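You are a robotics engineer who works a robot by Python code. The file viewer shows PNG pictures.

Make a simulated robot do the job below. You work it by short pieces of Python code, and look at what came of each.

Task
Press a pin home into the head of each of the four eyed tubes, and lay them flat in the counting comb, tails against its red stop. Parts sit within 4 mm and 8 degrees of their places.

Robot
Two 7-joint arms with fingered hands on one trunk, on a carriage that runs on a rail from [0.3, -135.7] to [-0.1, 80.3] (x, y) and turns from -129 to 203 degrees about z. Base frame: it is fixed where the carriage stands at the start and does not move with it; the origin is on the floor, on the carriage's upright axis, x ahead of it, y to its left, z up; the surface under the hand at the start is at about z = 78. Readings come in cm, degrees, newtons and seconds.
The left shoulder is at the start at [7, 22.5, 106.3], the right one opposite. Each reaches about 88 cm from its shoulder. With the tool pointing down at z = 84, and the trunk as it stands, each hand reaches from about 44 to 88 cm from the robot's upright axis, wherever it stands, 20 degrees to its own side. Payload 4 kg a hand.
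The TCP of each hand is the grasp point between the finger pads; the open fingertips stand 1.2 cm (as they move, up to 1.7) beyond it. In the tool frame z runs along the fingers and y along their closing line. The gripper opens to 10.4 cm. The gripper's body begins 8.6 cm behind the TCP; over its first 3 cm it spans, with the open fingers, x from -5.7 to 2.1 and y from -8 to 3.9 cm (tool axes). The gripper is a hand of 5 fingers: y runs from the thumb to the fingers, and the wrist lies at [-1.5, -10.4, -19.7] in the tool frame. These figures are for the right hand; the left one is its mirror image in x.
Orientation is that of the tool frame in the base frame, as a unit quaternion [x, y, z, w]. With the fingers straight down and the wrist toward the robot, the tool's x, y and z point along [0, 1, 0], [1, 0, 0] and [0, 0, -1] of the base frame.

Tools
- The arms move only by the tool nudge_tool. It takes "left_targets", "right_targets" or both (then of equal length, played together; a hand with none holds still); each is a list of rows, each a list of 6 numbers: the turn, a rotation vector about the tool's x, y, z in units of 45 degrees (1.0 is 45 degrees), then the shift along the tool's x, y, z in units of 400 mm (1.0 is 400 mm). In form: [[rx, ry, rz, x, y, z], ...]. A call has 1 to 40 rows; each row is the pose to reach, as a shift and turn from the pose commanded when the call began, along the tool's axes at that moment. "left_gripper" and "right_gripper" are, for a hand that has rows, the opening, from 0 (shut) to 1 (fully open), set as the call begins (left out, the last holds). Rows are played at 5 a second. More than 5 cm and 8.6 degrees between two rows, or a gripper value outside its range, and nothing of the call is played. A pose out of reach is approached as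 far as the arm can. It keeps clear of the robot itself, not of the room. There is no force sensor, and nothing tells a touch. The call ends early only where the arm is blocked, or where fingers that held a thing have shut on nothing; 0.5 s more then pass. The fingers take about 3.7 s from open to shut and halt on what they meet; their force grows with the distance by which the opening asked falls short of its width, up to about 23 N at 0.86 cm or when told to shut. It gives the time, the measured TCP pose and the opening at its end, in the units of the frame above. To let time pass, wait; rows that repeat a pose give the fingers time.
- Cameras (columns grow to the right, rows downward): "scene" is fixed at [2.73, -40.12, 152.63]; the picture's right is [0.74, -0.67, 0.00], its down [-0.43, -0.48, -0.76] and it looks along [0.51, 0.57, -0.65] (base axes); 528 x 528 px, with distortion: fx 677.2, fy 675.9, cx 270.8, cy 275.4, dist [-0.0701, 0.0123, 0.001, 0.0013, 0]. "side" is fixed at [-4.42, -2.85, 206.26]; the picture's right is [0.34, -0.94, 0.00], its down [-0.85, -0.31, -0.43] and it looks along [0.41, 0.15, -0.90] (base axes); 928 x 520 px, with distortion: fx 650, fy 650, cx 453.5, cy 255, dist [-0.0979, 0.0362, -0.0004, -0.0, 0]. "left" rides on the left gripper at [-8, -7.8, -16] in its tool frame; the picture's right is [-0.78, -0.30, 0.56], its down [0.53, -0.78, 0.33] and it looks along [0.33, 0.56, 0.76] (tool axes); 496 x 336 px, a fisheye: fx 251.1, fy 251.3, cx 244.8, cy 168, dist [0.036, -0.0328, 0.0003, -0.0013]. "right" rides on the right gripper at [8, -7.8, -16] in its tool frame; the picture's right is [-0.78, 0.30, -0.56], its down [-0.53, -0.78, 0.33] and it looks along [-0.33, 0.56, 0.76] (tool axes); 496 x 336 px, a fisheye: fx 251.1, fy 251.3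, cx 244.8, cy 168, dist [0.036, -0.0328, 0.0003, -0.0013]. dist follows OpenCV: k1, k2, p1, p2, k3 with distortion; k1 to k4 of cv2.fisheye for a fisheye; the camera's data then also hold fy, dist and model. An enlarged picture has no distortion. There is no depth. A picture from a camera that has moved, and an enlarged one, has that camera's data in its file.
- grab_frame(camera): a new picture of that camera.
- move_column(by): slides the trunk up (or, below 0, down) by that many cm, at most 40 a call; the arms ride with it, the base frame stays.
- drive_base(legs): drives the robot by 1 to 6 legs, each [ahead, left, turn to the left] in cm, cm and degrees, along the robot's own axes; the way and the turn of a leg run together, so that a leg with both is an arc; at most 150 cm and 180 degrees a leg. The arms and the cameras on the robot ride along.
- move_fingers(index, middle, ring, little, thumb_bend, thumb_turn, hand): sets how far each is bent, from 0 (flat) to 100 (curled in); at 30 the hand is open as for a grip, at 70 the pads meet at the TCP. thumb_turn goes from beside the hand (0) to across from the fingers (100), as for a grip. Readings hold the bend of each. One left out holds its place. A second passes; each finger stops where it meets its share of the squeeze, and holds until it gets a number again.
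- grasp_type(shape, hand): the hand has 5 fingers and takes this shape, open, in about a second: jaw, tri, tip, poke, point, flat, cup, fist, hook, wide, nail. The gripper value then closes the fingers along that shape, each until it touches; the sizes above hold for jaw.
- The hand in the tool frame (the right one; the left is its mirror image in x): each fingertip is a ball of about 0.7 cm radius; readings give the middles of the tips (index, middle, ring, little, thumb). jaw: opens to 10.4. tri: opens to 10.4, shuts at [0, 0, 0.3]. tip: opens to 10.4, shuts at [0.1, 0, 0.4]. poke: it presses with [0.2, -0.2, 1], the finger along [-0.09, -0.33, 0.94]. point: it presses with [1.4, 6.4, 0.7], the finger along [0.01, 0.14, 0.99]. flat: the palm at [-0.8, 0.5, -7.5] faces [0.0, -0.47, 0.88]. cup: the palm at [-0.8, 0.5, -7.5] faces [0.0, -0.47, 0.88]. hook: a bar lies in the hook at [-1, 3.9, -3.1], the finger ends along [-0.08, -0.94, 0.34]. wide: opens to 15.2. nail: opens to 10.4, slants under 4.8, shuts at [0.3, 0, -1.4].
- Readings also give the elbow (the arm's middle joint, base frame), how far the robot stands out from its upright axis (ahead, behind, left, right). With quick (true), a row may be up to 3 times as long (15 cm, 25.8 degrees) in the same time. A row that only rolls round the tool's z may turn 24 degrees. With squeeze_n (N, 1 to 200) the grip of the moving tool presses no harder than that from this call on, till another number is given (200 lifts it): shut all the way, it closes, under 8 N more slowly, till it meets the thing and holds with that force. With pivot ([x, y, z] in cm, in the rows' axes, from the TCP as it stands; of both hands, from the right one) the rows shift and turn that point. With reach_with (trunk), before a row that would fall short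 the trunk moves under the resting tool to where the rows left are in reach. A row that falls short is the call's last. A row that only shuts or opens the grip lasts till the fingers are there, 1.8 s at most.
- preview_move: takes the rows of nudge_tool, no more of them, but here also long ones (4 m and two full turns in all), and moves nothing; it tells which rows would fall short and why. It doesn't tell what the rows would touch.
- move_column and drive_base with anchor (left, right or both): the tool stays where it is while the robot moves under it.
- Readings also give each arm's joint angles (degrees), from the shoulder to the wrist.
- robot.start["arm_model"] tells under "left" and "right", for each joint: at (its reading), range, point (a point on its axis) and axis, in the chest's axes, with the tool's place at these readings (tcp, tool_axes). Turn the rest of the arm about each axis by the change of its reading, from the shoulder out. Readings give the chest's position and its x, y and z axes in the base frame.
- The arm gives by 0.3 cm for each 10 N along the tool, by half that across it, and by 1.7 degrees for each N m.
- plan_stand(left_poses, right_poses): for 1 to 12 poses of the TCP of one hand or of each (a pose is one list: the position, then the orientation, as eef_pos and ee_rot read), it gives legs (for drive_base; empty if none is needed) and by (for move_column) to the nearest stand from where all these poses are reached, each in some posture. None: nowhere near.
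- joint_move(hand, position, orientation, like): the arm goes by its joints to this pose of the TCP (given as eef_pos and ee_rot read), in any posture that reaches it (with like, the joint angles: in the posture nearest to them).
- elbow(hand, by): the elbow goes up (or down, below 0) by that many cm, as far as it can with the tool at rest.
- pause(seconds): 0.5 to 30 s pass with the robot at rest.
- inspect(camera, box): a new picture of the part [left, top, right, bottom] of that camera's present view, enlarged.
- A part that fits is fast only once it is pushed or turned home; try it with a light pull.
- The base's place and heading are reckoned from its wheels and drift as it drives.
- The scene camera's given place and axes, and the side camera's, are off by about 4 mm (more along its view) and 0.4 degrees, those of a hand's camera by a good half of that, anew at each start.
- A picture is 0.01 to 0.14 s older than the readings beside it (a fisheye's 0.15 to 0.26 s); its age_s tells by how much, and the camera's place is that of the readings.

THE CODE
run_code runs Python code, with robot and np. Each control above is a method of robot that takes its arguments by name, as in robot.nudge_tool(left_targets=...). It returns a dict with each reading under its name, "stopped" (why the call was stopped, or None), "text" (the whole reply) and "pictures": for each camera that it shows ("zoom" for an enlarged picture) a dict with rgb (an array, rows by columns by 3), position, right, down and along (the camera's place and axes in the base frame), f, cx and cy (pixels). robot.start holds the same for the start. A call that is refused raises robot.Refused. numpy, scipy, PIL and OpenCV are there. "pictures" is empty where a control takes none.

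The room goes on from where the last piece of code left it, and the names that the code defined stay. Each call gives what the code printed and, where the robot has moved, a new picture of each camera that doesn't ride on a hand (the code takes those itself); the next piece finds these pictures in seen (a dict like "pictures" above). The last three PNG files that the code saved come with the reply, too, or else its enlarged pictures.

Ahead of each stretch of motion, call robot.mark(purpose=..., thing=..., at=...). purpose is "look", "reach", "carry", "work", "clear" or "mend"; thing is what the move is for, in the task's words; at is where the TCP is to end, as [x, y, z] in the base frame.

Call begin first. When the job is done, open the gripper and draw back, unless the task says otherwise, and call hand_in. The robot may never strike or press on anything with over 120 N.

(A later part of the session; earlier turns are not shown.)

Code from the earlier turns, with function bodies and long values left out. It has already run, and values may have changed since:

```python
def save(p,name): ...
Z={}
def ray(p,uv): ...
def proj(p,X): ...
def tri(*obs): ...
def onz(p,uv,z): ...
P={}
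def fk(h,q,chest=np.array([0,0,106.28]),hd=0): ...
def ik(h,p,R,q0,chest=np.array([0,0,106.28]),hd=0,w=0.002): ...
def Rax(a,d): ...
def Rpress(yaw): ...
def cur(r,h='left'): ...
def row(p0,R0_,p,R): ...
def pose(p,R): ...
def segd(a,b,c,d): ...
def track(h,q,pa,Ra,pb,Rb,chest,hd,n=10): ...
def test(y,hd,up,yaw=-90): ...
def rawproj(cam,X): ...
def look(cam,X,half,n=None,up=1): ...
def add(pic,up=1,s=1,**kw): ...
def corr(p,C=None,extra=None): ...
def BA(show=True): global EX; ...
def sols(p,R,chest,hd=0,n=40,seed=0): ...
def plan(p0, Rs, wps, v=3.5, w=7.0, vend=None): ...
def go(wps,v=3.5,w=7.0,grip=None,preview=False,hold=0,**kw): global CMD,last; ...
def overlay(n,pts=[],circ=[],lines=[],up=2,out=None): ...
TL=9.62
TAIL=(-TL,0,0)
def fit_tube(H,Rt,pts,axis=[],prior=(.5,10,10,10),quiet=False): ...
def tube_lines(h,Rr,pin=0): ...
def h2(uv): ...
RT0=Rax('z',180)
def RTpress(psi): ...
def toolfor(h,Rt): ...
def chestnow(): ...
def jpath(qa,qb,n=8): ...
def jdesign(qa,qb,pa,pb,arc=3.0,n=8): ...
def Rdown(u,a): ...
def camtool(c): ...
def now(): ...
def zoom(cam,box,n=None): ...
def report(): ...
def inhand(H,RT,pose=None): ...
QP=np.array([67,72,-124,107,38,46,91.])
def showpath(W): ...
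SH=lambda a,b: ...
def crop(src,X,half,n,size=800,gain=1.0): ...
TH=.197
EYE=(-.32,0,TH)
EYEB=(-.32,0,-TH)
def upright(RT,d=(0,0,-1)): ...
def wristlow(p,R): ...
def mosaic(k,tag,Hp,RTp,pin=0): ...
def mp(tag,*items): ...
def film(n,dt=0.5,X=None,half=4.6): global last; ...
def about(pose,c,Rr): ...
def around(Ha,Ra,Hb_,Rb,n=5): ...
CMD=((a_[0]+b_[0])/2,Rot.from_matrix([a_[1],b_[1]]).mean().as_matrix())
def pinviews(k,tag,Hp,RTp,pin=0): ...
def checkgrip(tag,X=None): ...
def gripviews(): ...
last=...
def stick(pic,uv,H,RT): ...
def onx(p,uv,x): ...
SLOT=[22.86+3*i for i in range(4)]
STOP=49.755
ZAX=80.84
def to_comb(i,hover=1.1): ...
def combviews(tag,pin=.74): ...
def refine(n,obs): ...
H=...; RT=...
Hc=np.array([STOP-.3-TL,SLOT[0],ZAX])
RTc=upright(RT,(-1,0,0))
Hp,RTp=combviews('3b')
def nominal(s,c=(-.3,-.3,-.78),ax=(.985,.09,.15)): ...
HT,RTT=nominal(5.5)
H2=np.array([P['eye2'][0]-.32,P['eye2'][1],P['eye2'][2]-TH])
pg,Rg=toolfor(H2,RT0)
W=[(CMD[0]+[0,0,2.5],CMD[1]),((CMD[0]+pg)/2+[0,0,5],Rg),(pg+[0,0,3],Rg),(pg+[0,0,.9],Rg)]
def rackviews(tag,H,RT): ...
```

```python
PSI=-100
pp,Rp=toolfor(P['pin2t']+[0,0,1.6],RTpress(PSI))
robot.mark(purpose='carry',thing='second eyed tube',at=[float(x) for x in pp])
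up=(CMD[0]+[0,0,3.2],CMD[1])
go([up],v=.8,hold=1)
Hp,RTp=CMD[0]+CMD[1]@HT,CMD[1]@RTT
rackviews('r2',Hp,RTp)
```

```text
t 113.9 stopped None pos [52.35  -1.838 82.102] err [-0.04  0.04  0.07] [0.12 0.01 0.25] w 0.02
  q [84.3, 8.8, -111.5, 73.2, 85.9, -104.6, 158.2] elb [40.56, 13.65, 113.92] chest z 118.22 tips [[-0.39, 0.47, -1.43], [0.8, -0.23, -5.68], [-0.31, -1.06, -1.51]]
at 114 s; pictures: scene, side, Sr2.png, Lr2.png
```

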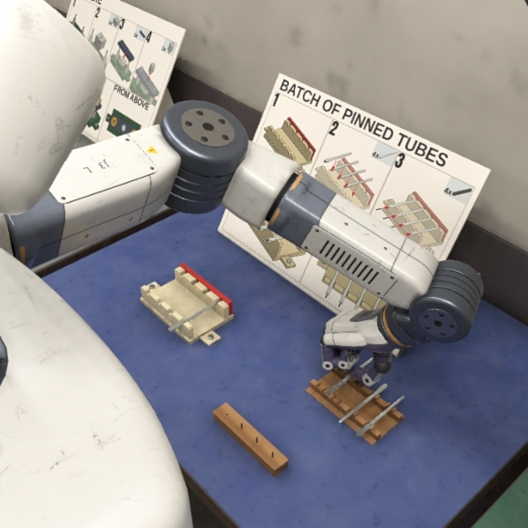

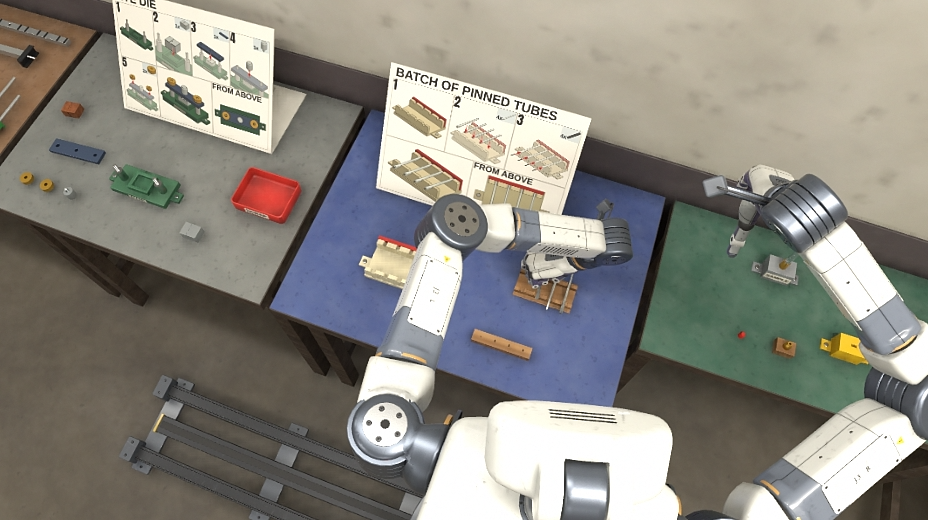

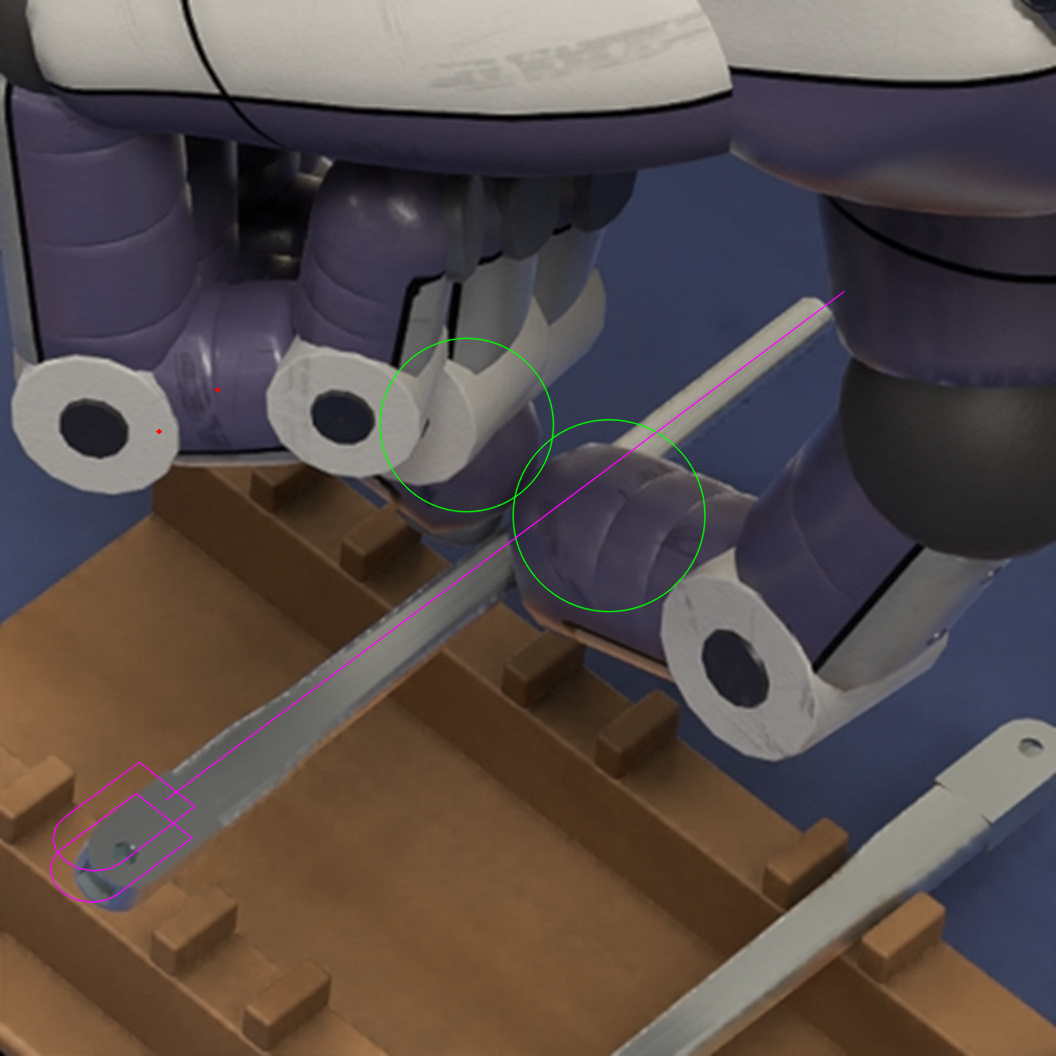

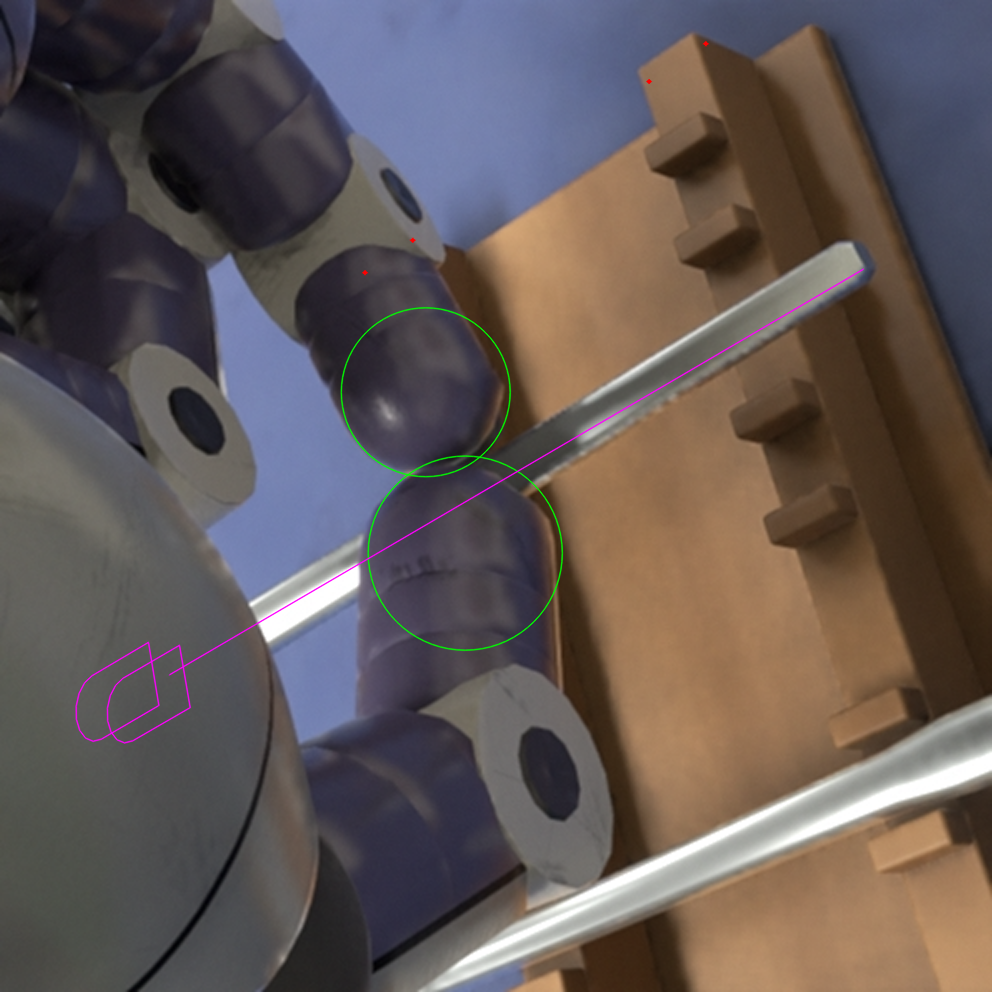

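```python
up=(CMD[0]+[0,0,1.0],CMD[1]); qn=ik('left',*up,np.array(last['left_joint angles']),chestnow())[0]
qb,e=ik('left',pp,Rp,QP,chestnow());print(qb,e)
W=[up]+jdesign(qn,qb,up[0],pp)+[(pp,Rp),(pp-[0,0,1.1],Rp)]
showpath(W);print([round(float(np.min(wristlow(*w))),1) for w in W], wristlow(pp-[0,0,2.6],Rp))
go(W,w=6.5,v=2,hold=1,preview=True)
```

```text
[  67.141   71.812 -122.706  114.644   47.196   33.254   92.611] 0.00030218231417442477
[52.4 -1.9 83. ] mouth [47.3 -2.1 83.8] palm [47.9 -2.3 91.8] cam [63.4 -8.7 97.6] wr [ 54.8 -12.1 102.7]
[50.5 -1.4 84.9] mouth [45.6 -0.  85.4] palm [46.3  1.8 93.2] cam [ 59.5  -6.9 101.3] wr [ 50.5  -6.3 106.6]
[48.6 -0.9 86.3] mouth [44.   1.4 86. ] palm [44.8  5.4 93. ] cam [ 55.6  -2.8 104.4] wr [ 46.7   1.  108.5]
[46.6 -0.4 87.4] mouth [42.5  2.2 85.9] palm [43.1  7.9 91.5] cam [ 51.7   2.4 106.1] wr [ 43.    8.1 107.8]
[44.7  0.1 88.1] mouth [41.1  2.4 85.4] palm [41.4  9.3 89.5] cam [ 47.6   7.3 106.1] wr [ 39.3  13.7 105. ]
[42.8  0.6 88.5] mouth [39.8  2.4 84.8] palm [40.  10.  87.5] cam [ 43.4  11.1 104.9] wr [ 35.9  17.5 101.3]
[40.9  1.1 88.4] mouth [38.7  2.5 84.1] palm [39.  10.4 85.7] cam [ 39.6  13.9 103.1] wr [33.2 20.  97.4]
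[39.   1.6 88. ] mouth [37.7  2.7 83.2] palm [38.5 10.7 84.1] cam [ 36.1  16.  100.9] wr [31.4 21.9 93.5]
[37.1  2.1 87.3] mouth [36.9  2.9 82.2] palm [38.2 10.8 82.7] cam [32.9 17.7 98.2] wr [30.4 23.3 89.7]
[37.1  2.1 86.2] mouth [36.9  2.9 81.1] palm [38.2 10.8 81.6] cam [32.9 17.7 97.1] wr [30.4 23.3 88.6]
Traceback (most recent call last):
  File "code84", line 4, in <module>
    showpath(W);print([round(float(np.min(wristlow(*w))),1) for w in W], wristlow(pp-[0,0,2.6],Rp))
                                   ~~~~~~^^^^^^^^^^^^^^
ValueError: setting an array element with a sequence. The requested array has an inhomogeneous shape after 1 dimensions. The detected shape was (4,) + inhomogeneous part.
at 114 s; pictures: none, as the robot has not moved
```

```python
print([wristlow(*w) for w in W[-3:]], wristlow(pp-[0,0,2.6],Rp))
go(W,w=6.5,v=2,hold=1,preview=True)
pl=pp-[0,0,2.5]
print('palm',pl+Rp@[5.8,2,-9],'little',pl+Rp@[5.0,.7,-4.6])
```

```text
[(array([  63.,   75., -111.,  120.,   45.,   16.,  107.]), array([31.391, 21.904, 93.545]), array([-0.887, -0.436, -0.15 ]), np.float64(89.14415554604683)), (array([  58.,   73., -112.,  115.,   42.,   31.,   97.]), array([30.4  , 23.307, 89.684]), array([-0.896, -0.424, -0.135]), np.float64(85.33795563972966)), (array([  57.,   72., -112.,  113.,   42.,   32.,   96.]), array([30.4  , 23.307, 88.584]), array([-0.896, -0.427, -0.12 ]), np.float64(84.29631922457864))] (array([  54.,   70., -111.,  110.,   42.,   33.,   95.]), array([30.4  , 23.307, 87.084]), array([-0.897, -0.431, -0.102]), np.float64(82.86307463276472))
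25 every row is in reach
left fingertips at the last pose, as now bent (base frame): [[37.8, 3.3, 86.7], [37.9, 7.8, 86.2], [37.6, 8.8, 84.7], [37.5, 9.5, 83.6], [36.3, 3.7, 86.7]]
palm [40.349 11.445 80.212] little [38.309  7.266 80.457]
at 114 s; pictures: scene, side
```

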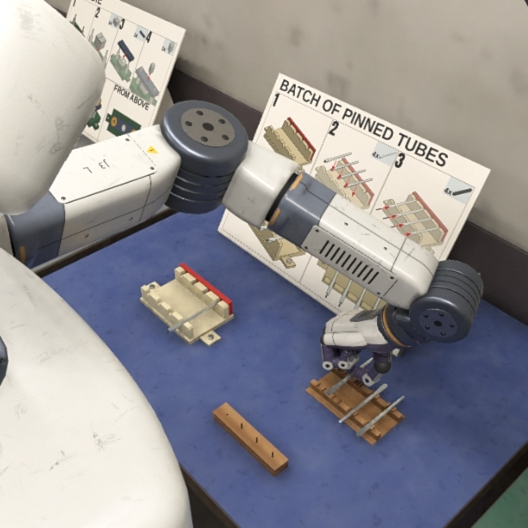

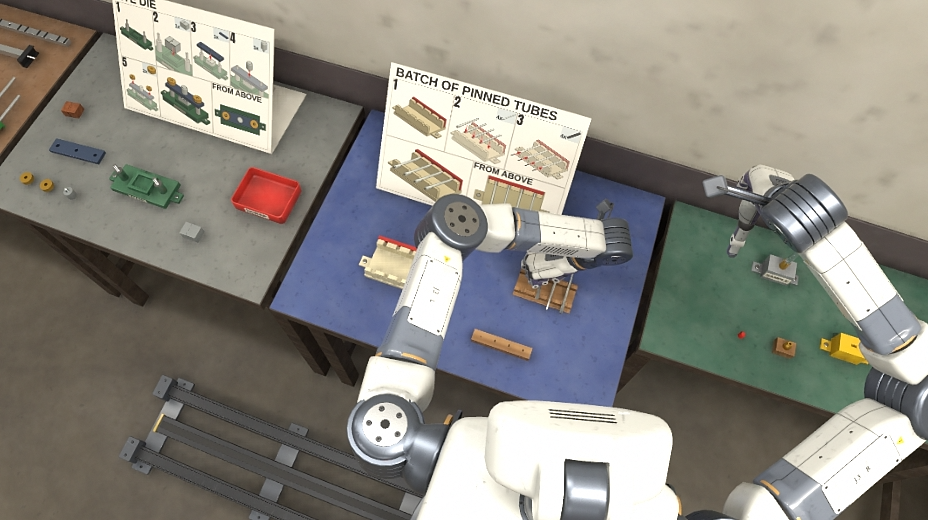

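```python
robot.mark(purpose='carry',thing='second eyed tube',at=[float(x) for x in W[-1][0]])
go(W,w=6.5,v=2,hold=1)
Hp,RTp=CMD[0]+CMD[1]@HT,CMD[1]@RTT
pinviews(2,'p2a',Hp,RTp)
```

```text
t 119.1 stopped None pos [36.934  2.065 86.285] err [-0.145 -0.035  0.131] [-0.01  0.02 -0.04] w 0.02
  q [65.9, 70.3, -122.9, 112.8, 48.0, 34.6, 91.5] elb [18.42, 41.8, 111.59] chest z 118.14 tips [[-0.39, 0.5, -1.28], [0.8, -0.23, -5.68], [-0.09, -1.04, -1.52]]
at 119 s; pictures: scene, side, Sp2a.png, Mp2a.png, Op2a.png
```

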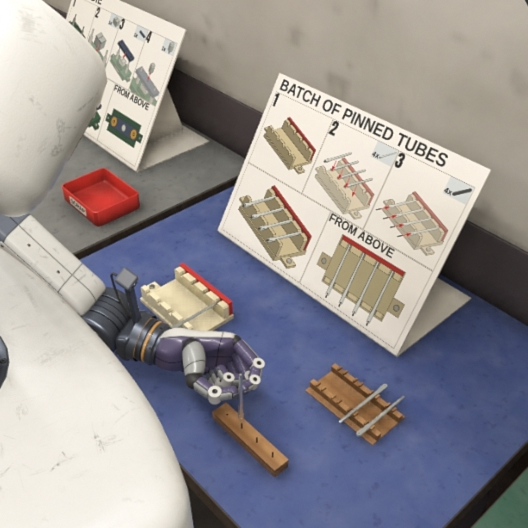

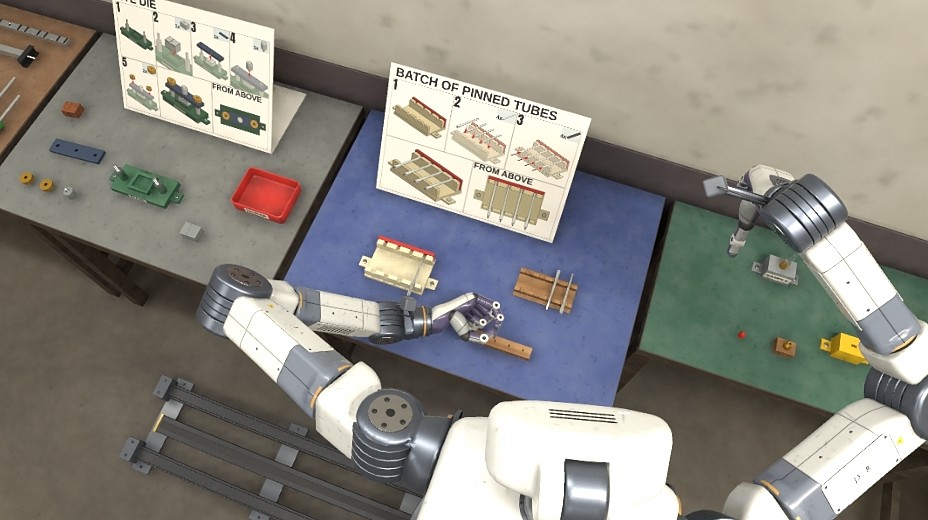

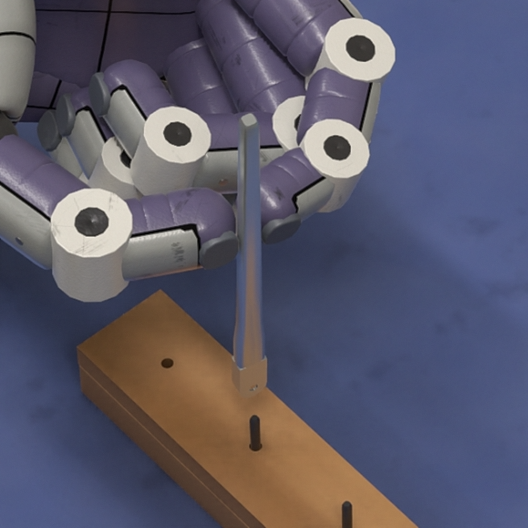

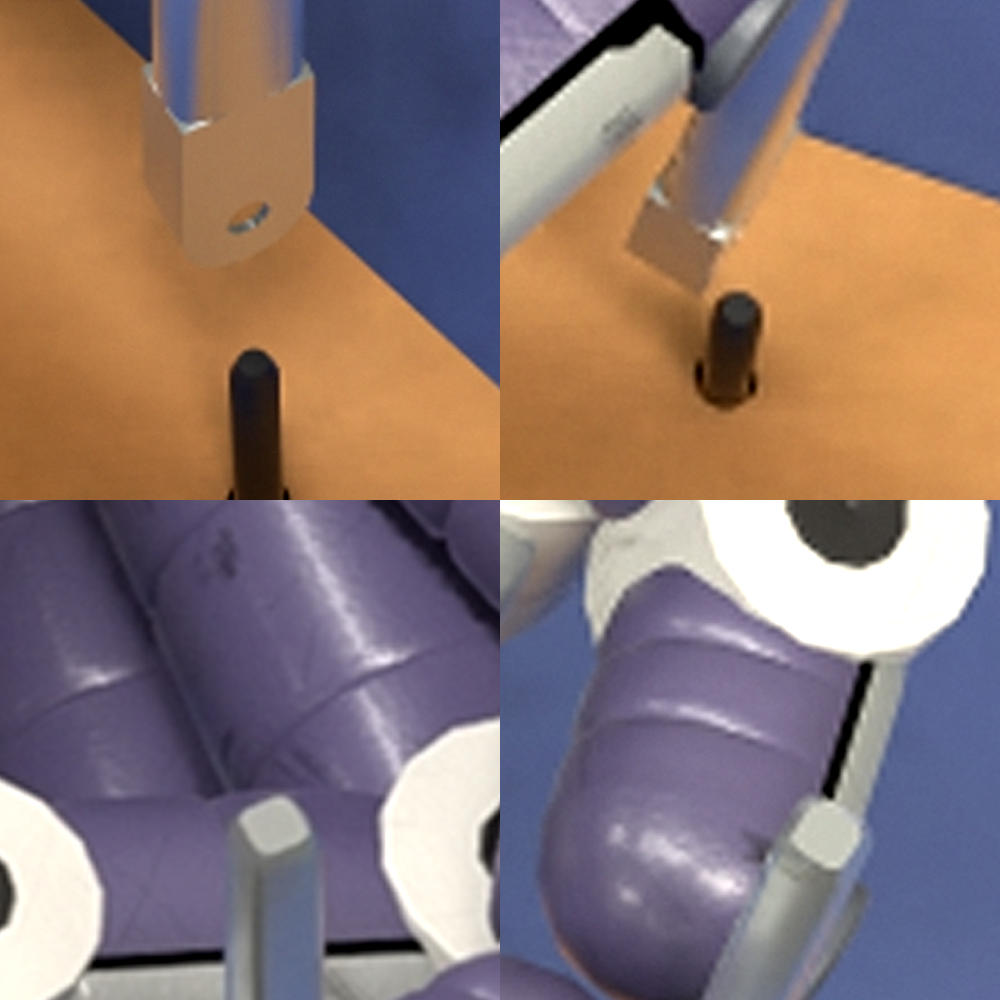

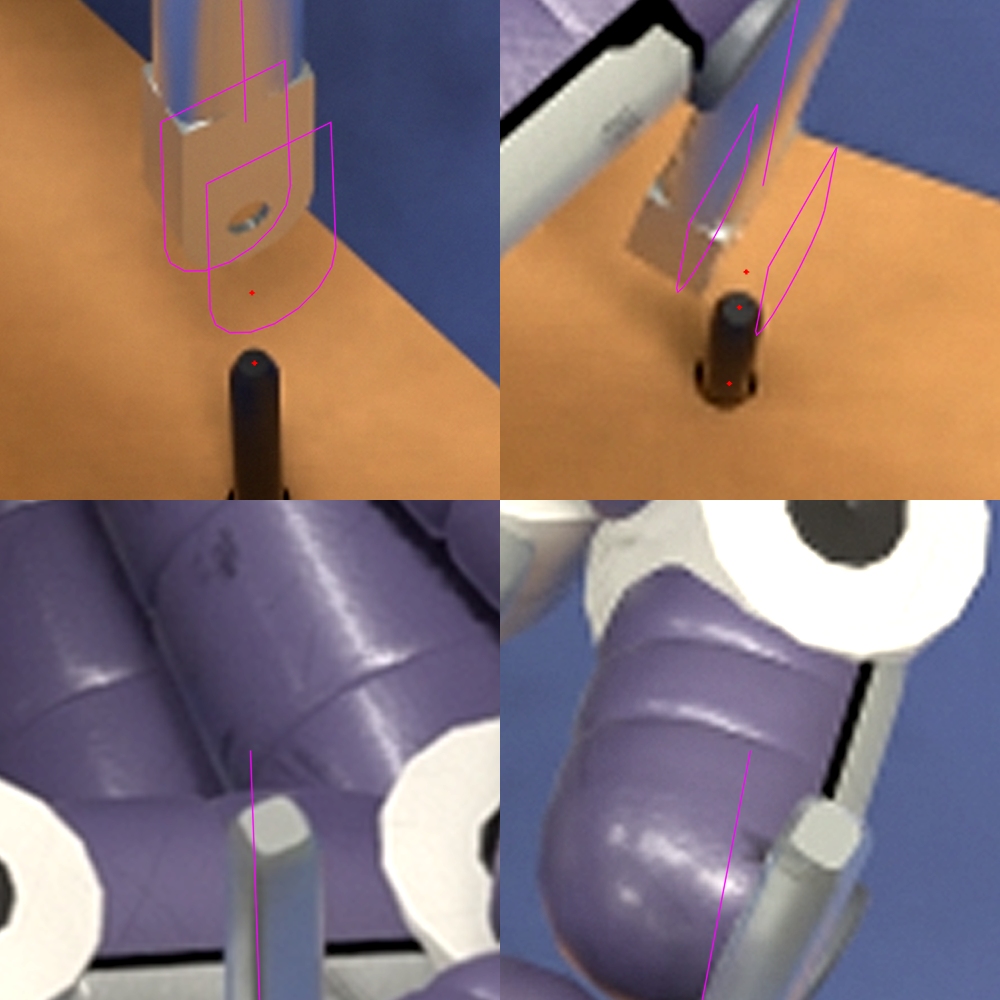

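```python
H,RT=fit_tube(Hp,RTp,mp('p2a',(SH(1,1),(143,66)),(SH(1,-1),(182,135)),(SH(-1,-1),(314,75)),(EYEB,(249,217)),(SH(1,1),(645,195)),(SH(1,-1),(722,243)),(TAIL,(273,826)),(TAIL,(826,833))),prior=(1,40,20,20))
print(H-P['pin2t']);_=inhand(H,RT);mosaic(2,'p2a',H,RT,0)
```

```text
res [-1.   0.9 -0.1  0.5 -1.4  0.5 -0.9  0.4  1.  -1.8  1.1 -1.9 -0.9  0.2  0.7 -0.5] sd [0.01 0.02 0.02 1.58 0.11 0.11]
mouth [37.041  3.153 81.202] axis [ 0.037  0.077 -0.996] top [0.204 0.975 0.083] tail [36.682  2.415 90.787]
[0.094 0.292 0.609]
in hand: mouth [ 5.05   0.226 -0.273] axis [0.991 0.113 0.068] top [ 0.066  0.024 -0.998] at x=0 [ 0.    -0.349 -0.619]
at 119 s; pictures: Op2a.png
```

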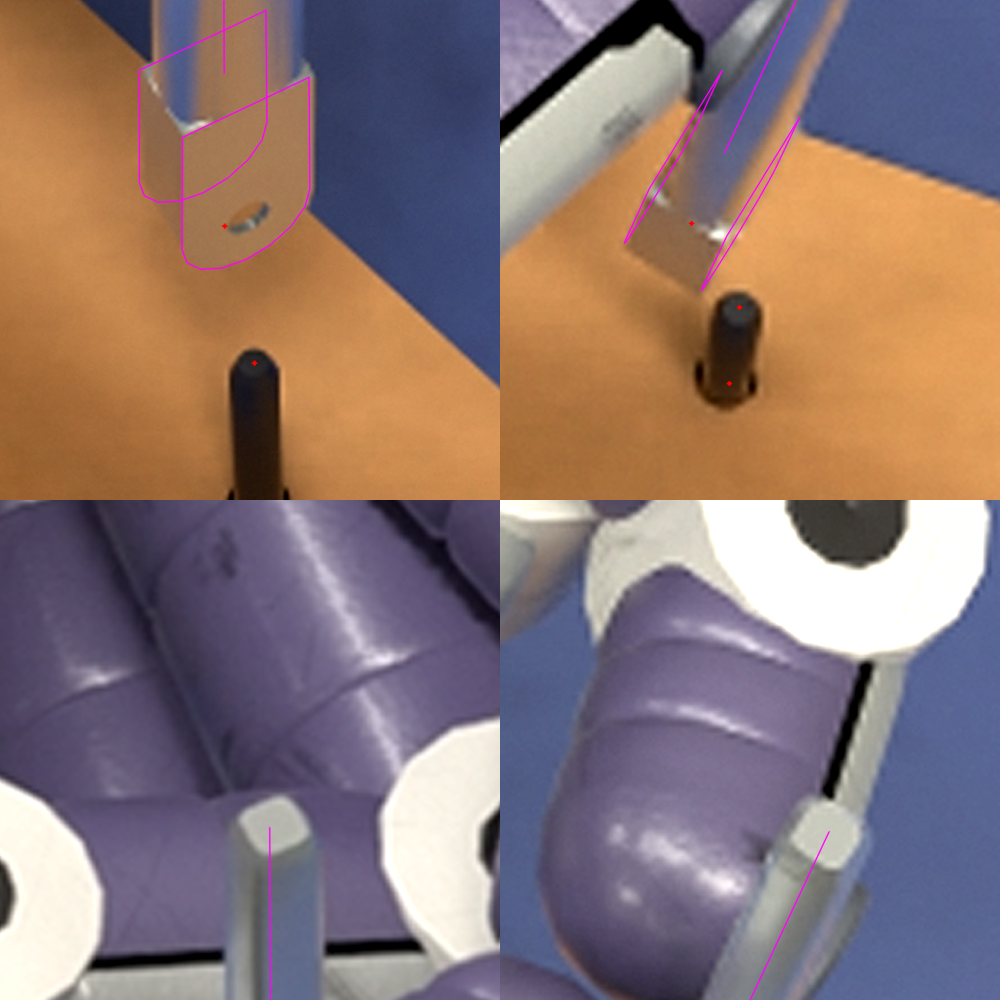

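```python
HT,RTT=inhand(H,RT)
RTv=upright(RT)
pl,Rl=toolfor(P['pin2t']+[0,0,-.88],RTv)
print('palm',pl+Rl@[5.8,2,-9],'little',pl+Rl@[5.0,.7,-4.6],wristlow(pl,Rl))
print(last['left_fingertips'])
for t in last['left_fingertips']: print(pl+Rl@np.array(t))
```

```text
in hand: mouth [ 5.05   0.226 -0.273] axis [0.991 0.113 0.068] top [ 0.066  0.024 -0.998] at x=0 [ 0.    -0.349 -0.619]
palm [40.256 11.155 79.362] little [38.232  7.01  80.003] (array([  63.,   67., -123.,  108.,   48.,   41.,   94.]), array([30.556, 23.532, 85.768]), array([-0.899, -0.438, -0.024]), np.float64(81.86617069858781))
[[-0.39, 0.5, -1.28], [0.8, -0.23, -5.68], [2.43, -0.47, -6.33], [3.77, -0.57, -6.88], [-0.09, -1.04, -1.52]]
[37.94   3.32  85.143]
[37.941  7.867 84.345]
[37.669  8.69  82.8  ]
[37.544  9.365 81.521]
[36.451  3.86  85.036]
at 119 s; pictures: none, as the robot has not moved
```

```python
w=toolfor(P['pin2t']+[0,0,.15],RTv)
robot.mark(purpose='work',thing='second eyed tube onto its pin',at=[float(x) for x in pl])
go([w],v=.4,w=2.5,hold=1)
Hp,RTp=CMD[0]+CMD[1]@HT,CMD[1]@RTT
pinviews(2,'p2b',Hp,RTp)
```

```text
t 119.9 stopped None pos [37.076  2.105 85.839] err [-0.095 -0.086  0.083] [-0.19  0.11 -0.15] w 0.02
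  q [64.1, 68.0, -123.3, 109.5, 48.1, 40.0, 94.9] elb [19.41, 40.94, 110.96] chest z 118.14 tips [[-0.39, 0.5, -1.28], [0.8, -0.23, -5.68], [-0.09, -1.04, -1.52]]
at 120 s; pictures: scene, side, Sp2b.png, Mp2b.png, Op2b.png
```

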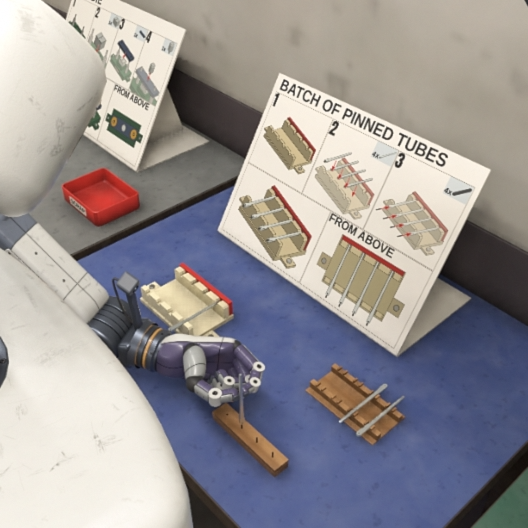

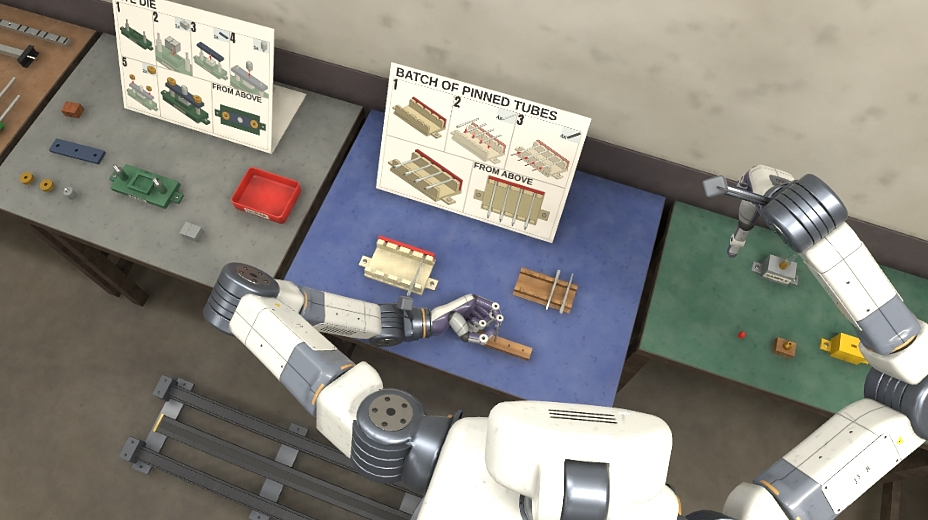

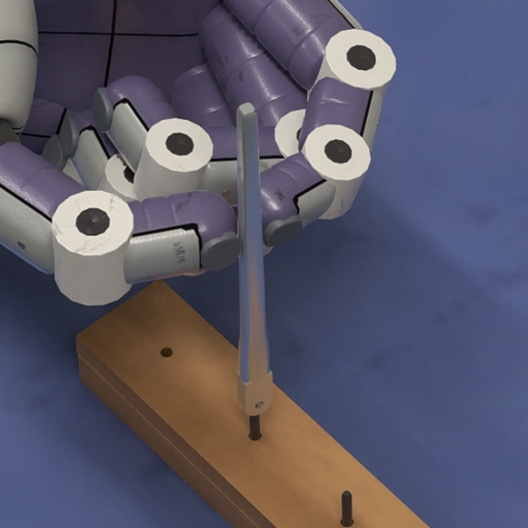

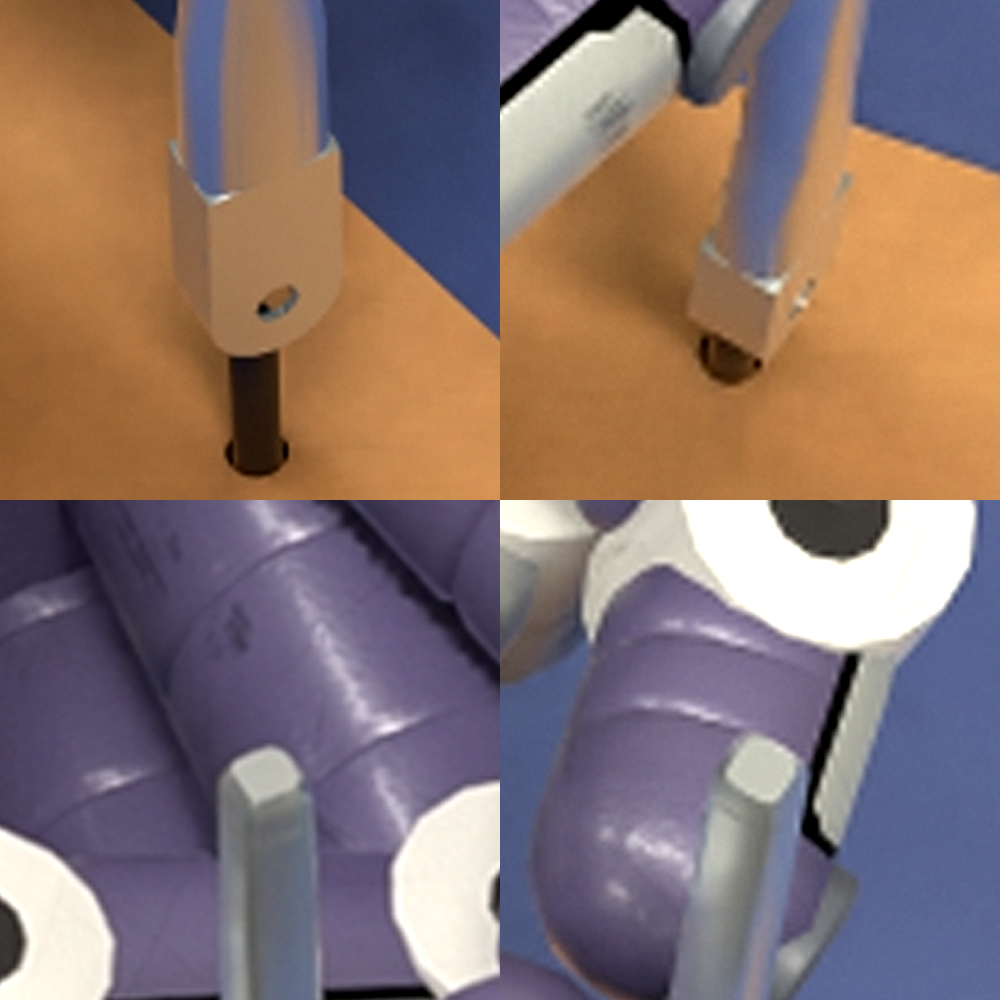

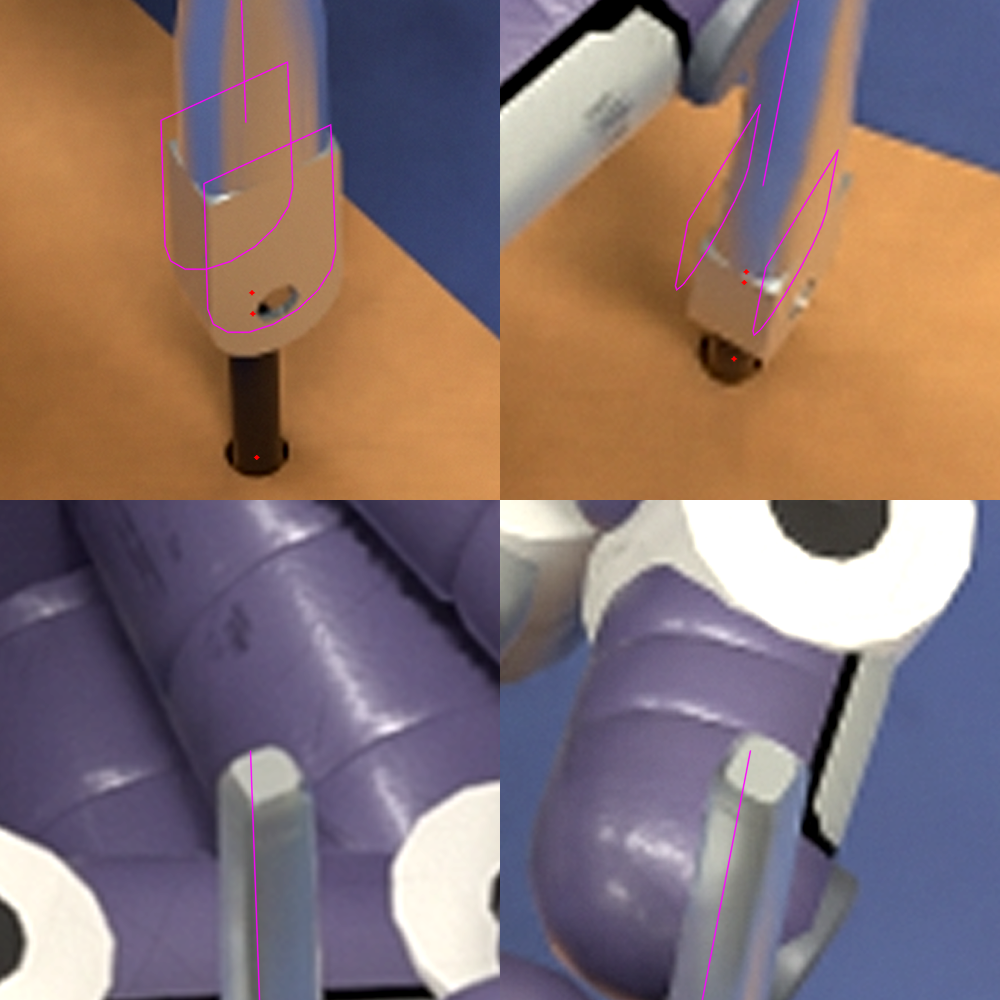

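```python
H,RT=fit_tube(Hp,RTp,mp('p2b',(SH(1,1),(169,143)),(SH(1,-1),(210,206)),(SH(-1,-1),(340,147)),(EYEB,(278,302)),(SH(1,1),(699,249)),(SH(1,-1),(777,294)),(SH(-1,-1),(852,177)),(EYEB,(803,298)),(TAIL,(265,774)),(TAIL,(761,767))),prior=(1,40,20,20))
print(H-P['pin2t']);_=inhand(H,RT);mosaic(2,'p2b',H,RT,0)
```

```text
res [-1.1  0.8 -0.7  0.9 -1.4  1.2 -0.8  1.   0.8 -1.5  0.8 -1.3  0.3 -1.2  0.2 -1.  -1.5 -0.5  1.4 -0.4] sd [0.01 0.01 0.02 1.25 0.1  0.1 ]
mouth [36.886  2.768 80.692] axis [-0.004 -0.    -1.   ] top [ 0.212  0.977 -0.001] tail [36.923  2.772 90.312]
[-0.06  -0.092  0.099]
in hand: mouth [ 5.098  0.19  -0.167] axis [0.992 0.109 0.069] top [ 0.066  0.031 -0.997] at x=0 [ 0.    -0.372 -0.523]
at 120 s; pictures: Op2b.png
```

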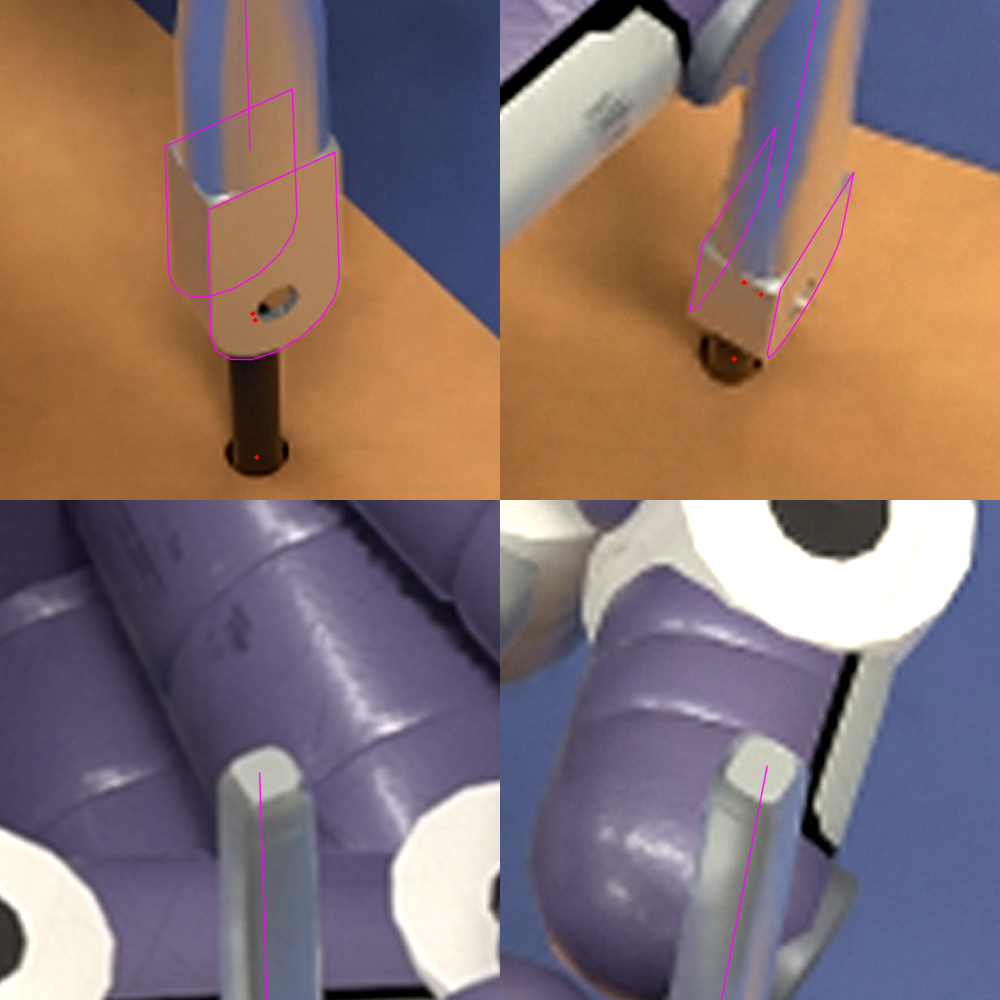

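```python
HT,RTT=inhand(H,RT)
go([(CMD[0]+[.052,.085,-.03],CMD[1])],v=.4,hold=1)
Hp,RTp=CMD[0]+CMD[1]@HT,CMD[1]@RTT
pinviews(2,'p2c',Hp,RTp)
```

```text
in hand: mouth [ 5.098  0.19  -0.167] axis [0.992 0.109 0.069] top [ 0.066  0.031 -0.997] at x=0 [ 0.    -0.372 -0.523]
t 120.4 stopped None pos [37.108  2.132 85.896] err [-0.115 -0.144  0.17 ] [-0.12  0.13 -0.1 ] w 0.02
  q [64.2, 68.0, -123.3, 109.4, 48.0, 40.0, 95.1] elb [19.31, 41.37, 111.04] chest z 118.14 tips [[-0.39, 0.5, -1.28], [0.8, -0.23, -5.68], [-0.33, -1.0, -1.53]]
at 120 s; pictures: scene, side, Sp2c.png, Mp2c.png, Op2c.png
```

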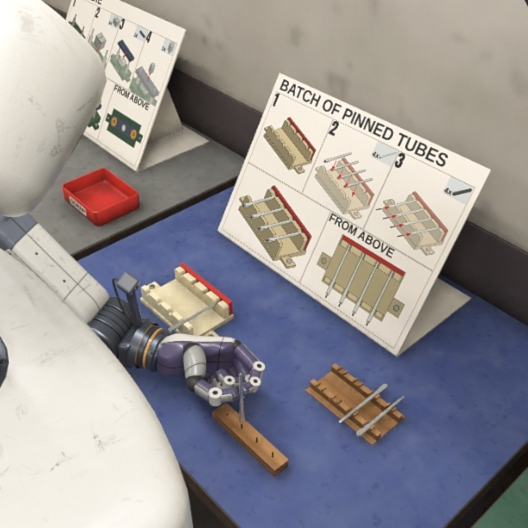

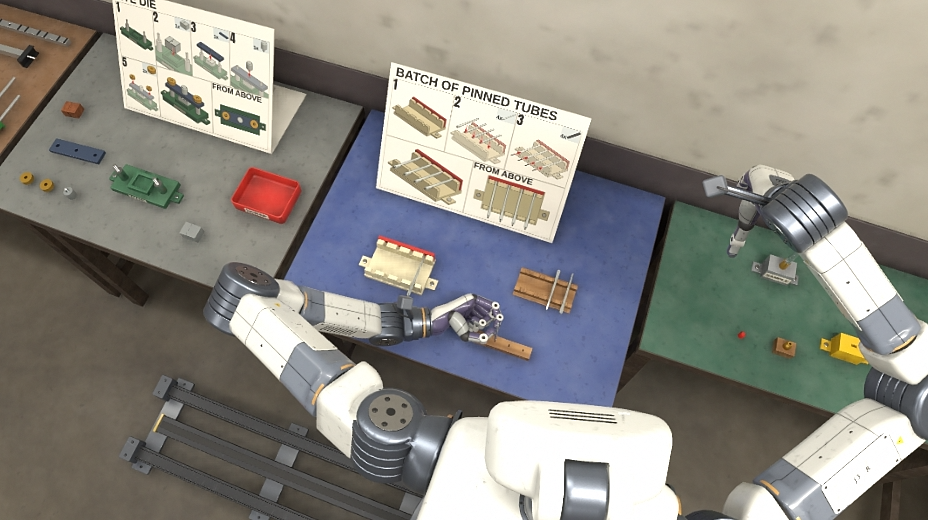

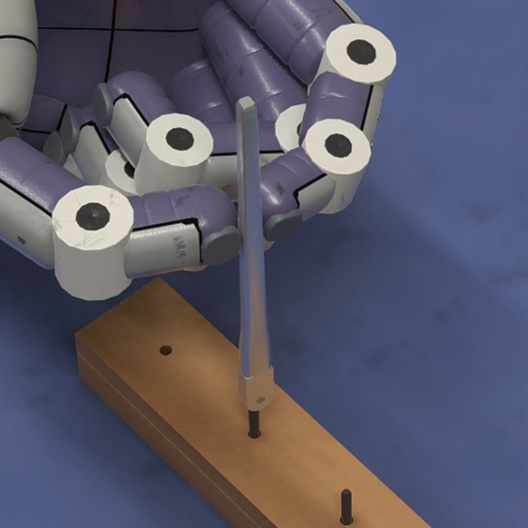

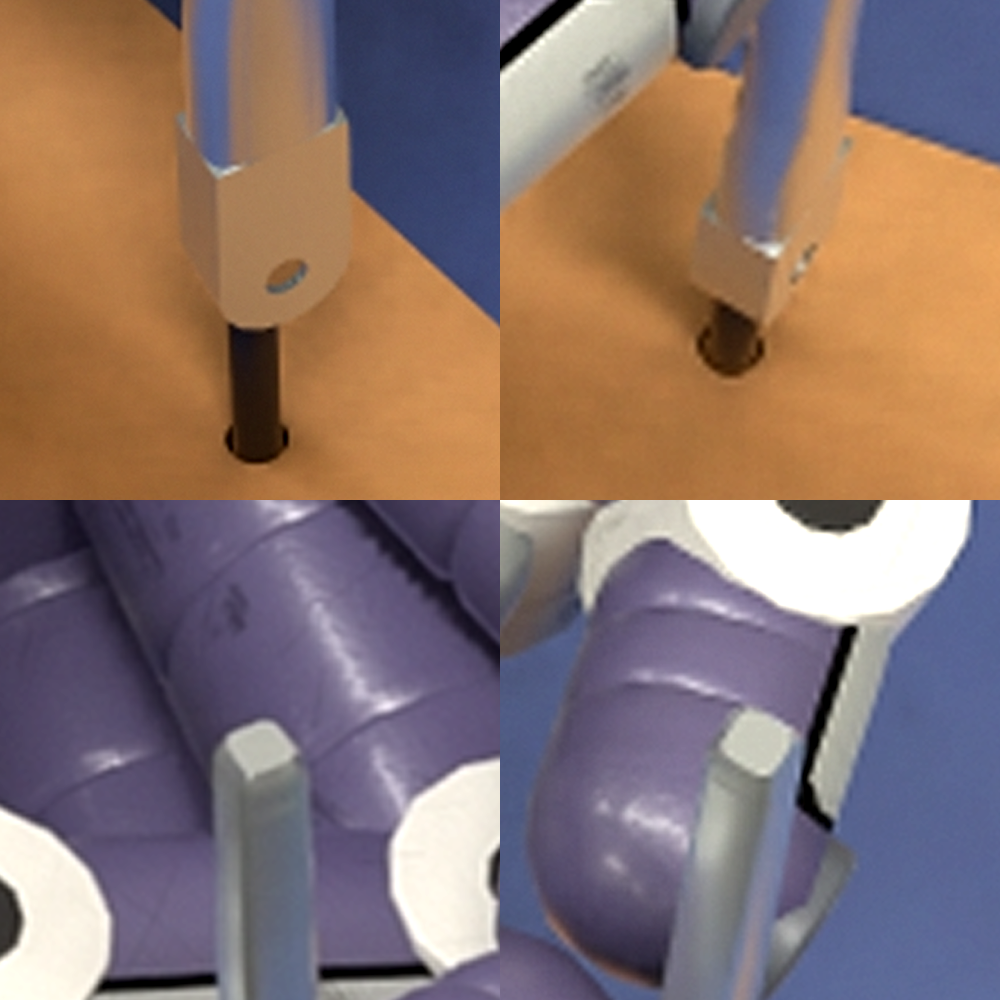

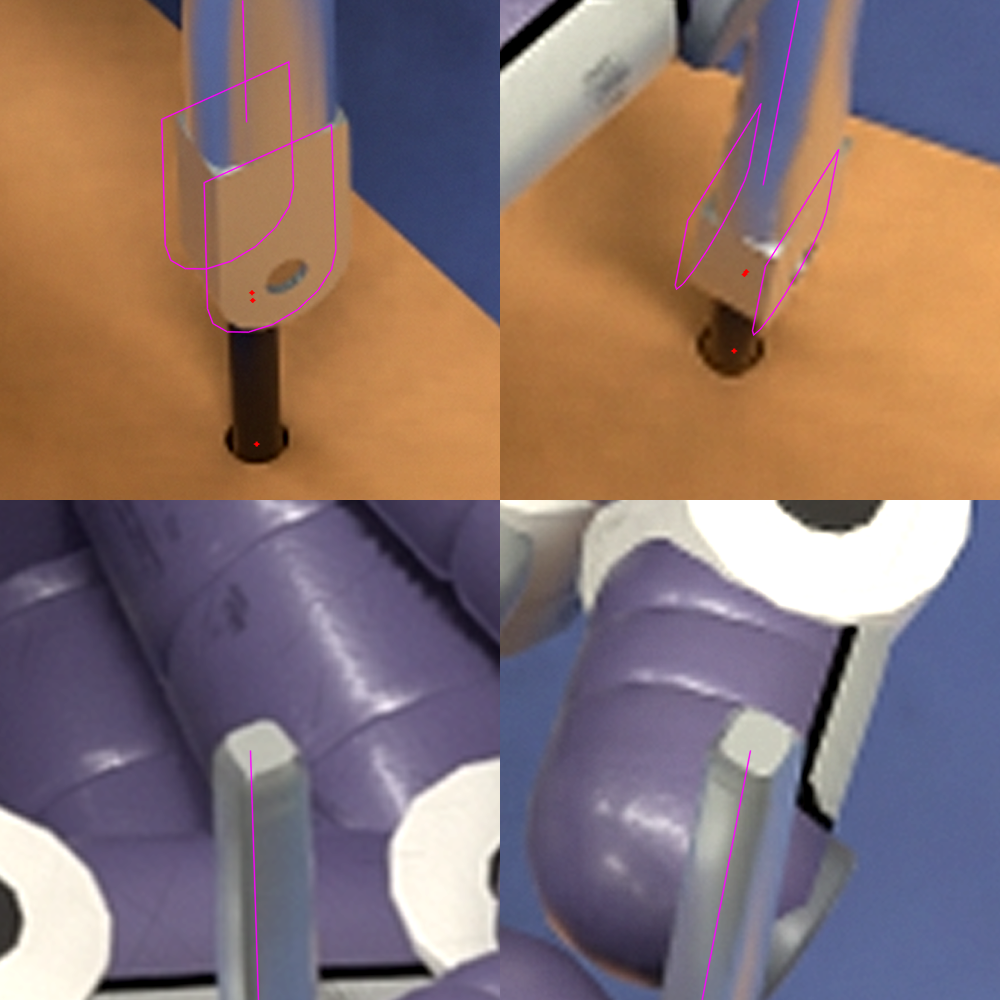

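```python
H,RT=fit_tube(Hp,RTp,mp('p2c',(SH(1,1),(177,116)),(SH(1,-1),(219,179)),(SH(-1,-1),(348,120)),(EYEB,(286,275)),(SH(1,1),(700,214)),(SH(1,-1),(777,259)),(SH(-1,-1),(853,142)),(EYEB,(804,263)),(TAIL,(261,748)),(TAIL,(756,742))),prior=(1,40,20,20))
print(H-P['pin2t']);_=inhand(H,RT)
pinviews(2,'p2d',Hp,RTp)
```

```text
res [-0.2  0.1 -0.1  0.2 -0.5  0.5  0.2  0.3  0.2 -0.5  0.4 -0.3 -0.3 -0.2 -0.2  0.  -0.3 -0.5  0.5  0.2] sd [0.01 0.01 0.02 1.25 0.1  0.1 ]
mouth [36.989  2.805 80.68 ] axis [-0.002 -0.003 -1.   ] top [ 0.213  0.977 -0.003] tail [37.012  2.834 90.3  ]
[ 0.042 -0.056  0.087]
in hand: mouth [ 5.071  0.246 -0.131] axis [0.991 0.111 0.071] top [ 0.068  0.032 -0.997] at x=0 [ 0.    -0.323 -0.496]
at 120 s; pictures: Sp2d.png, Mp2d.png, Op2d.png
```

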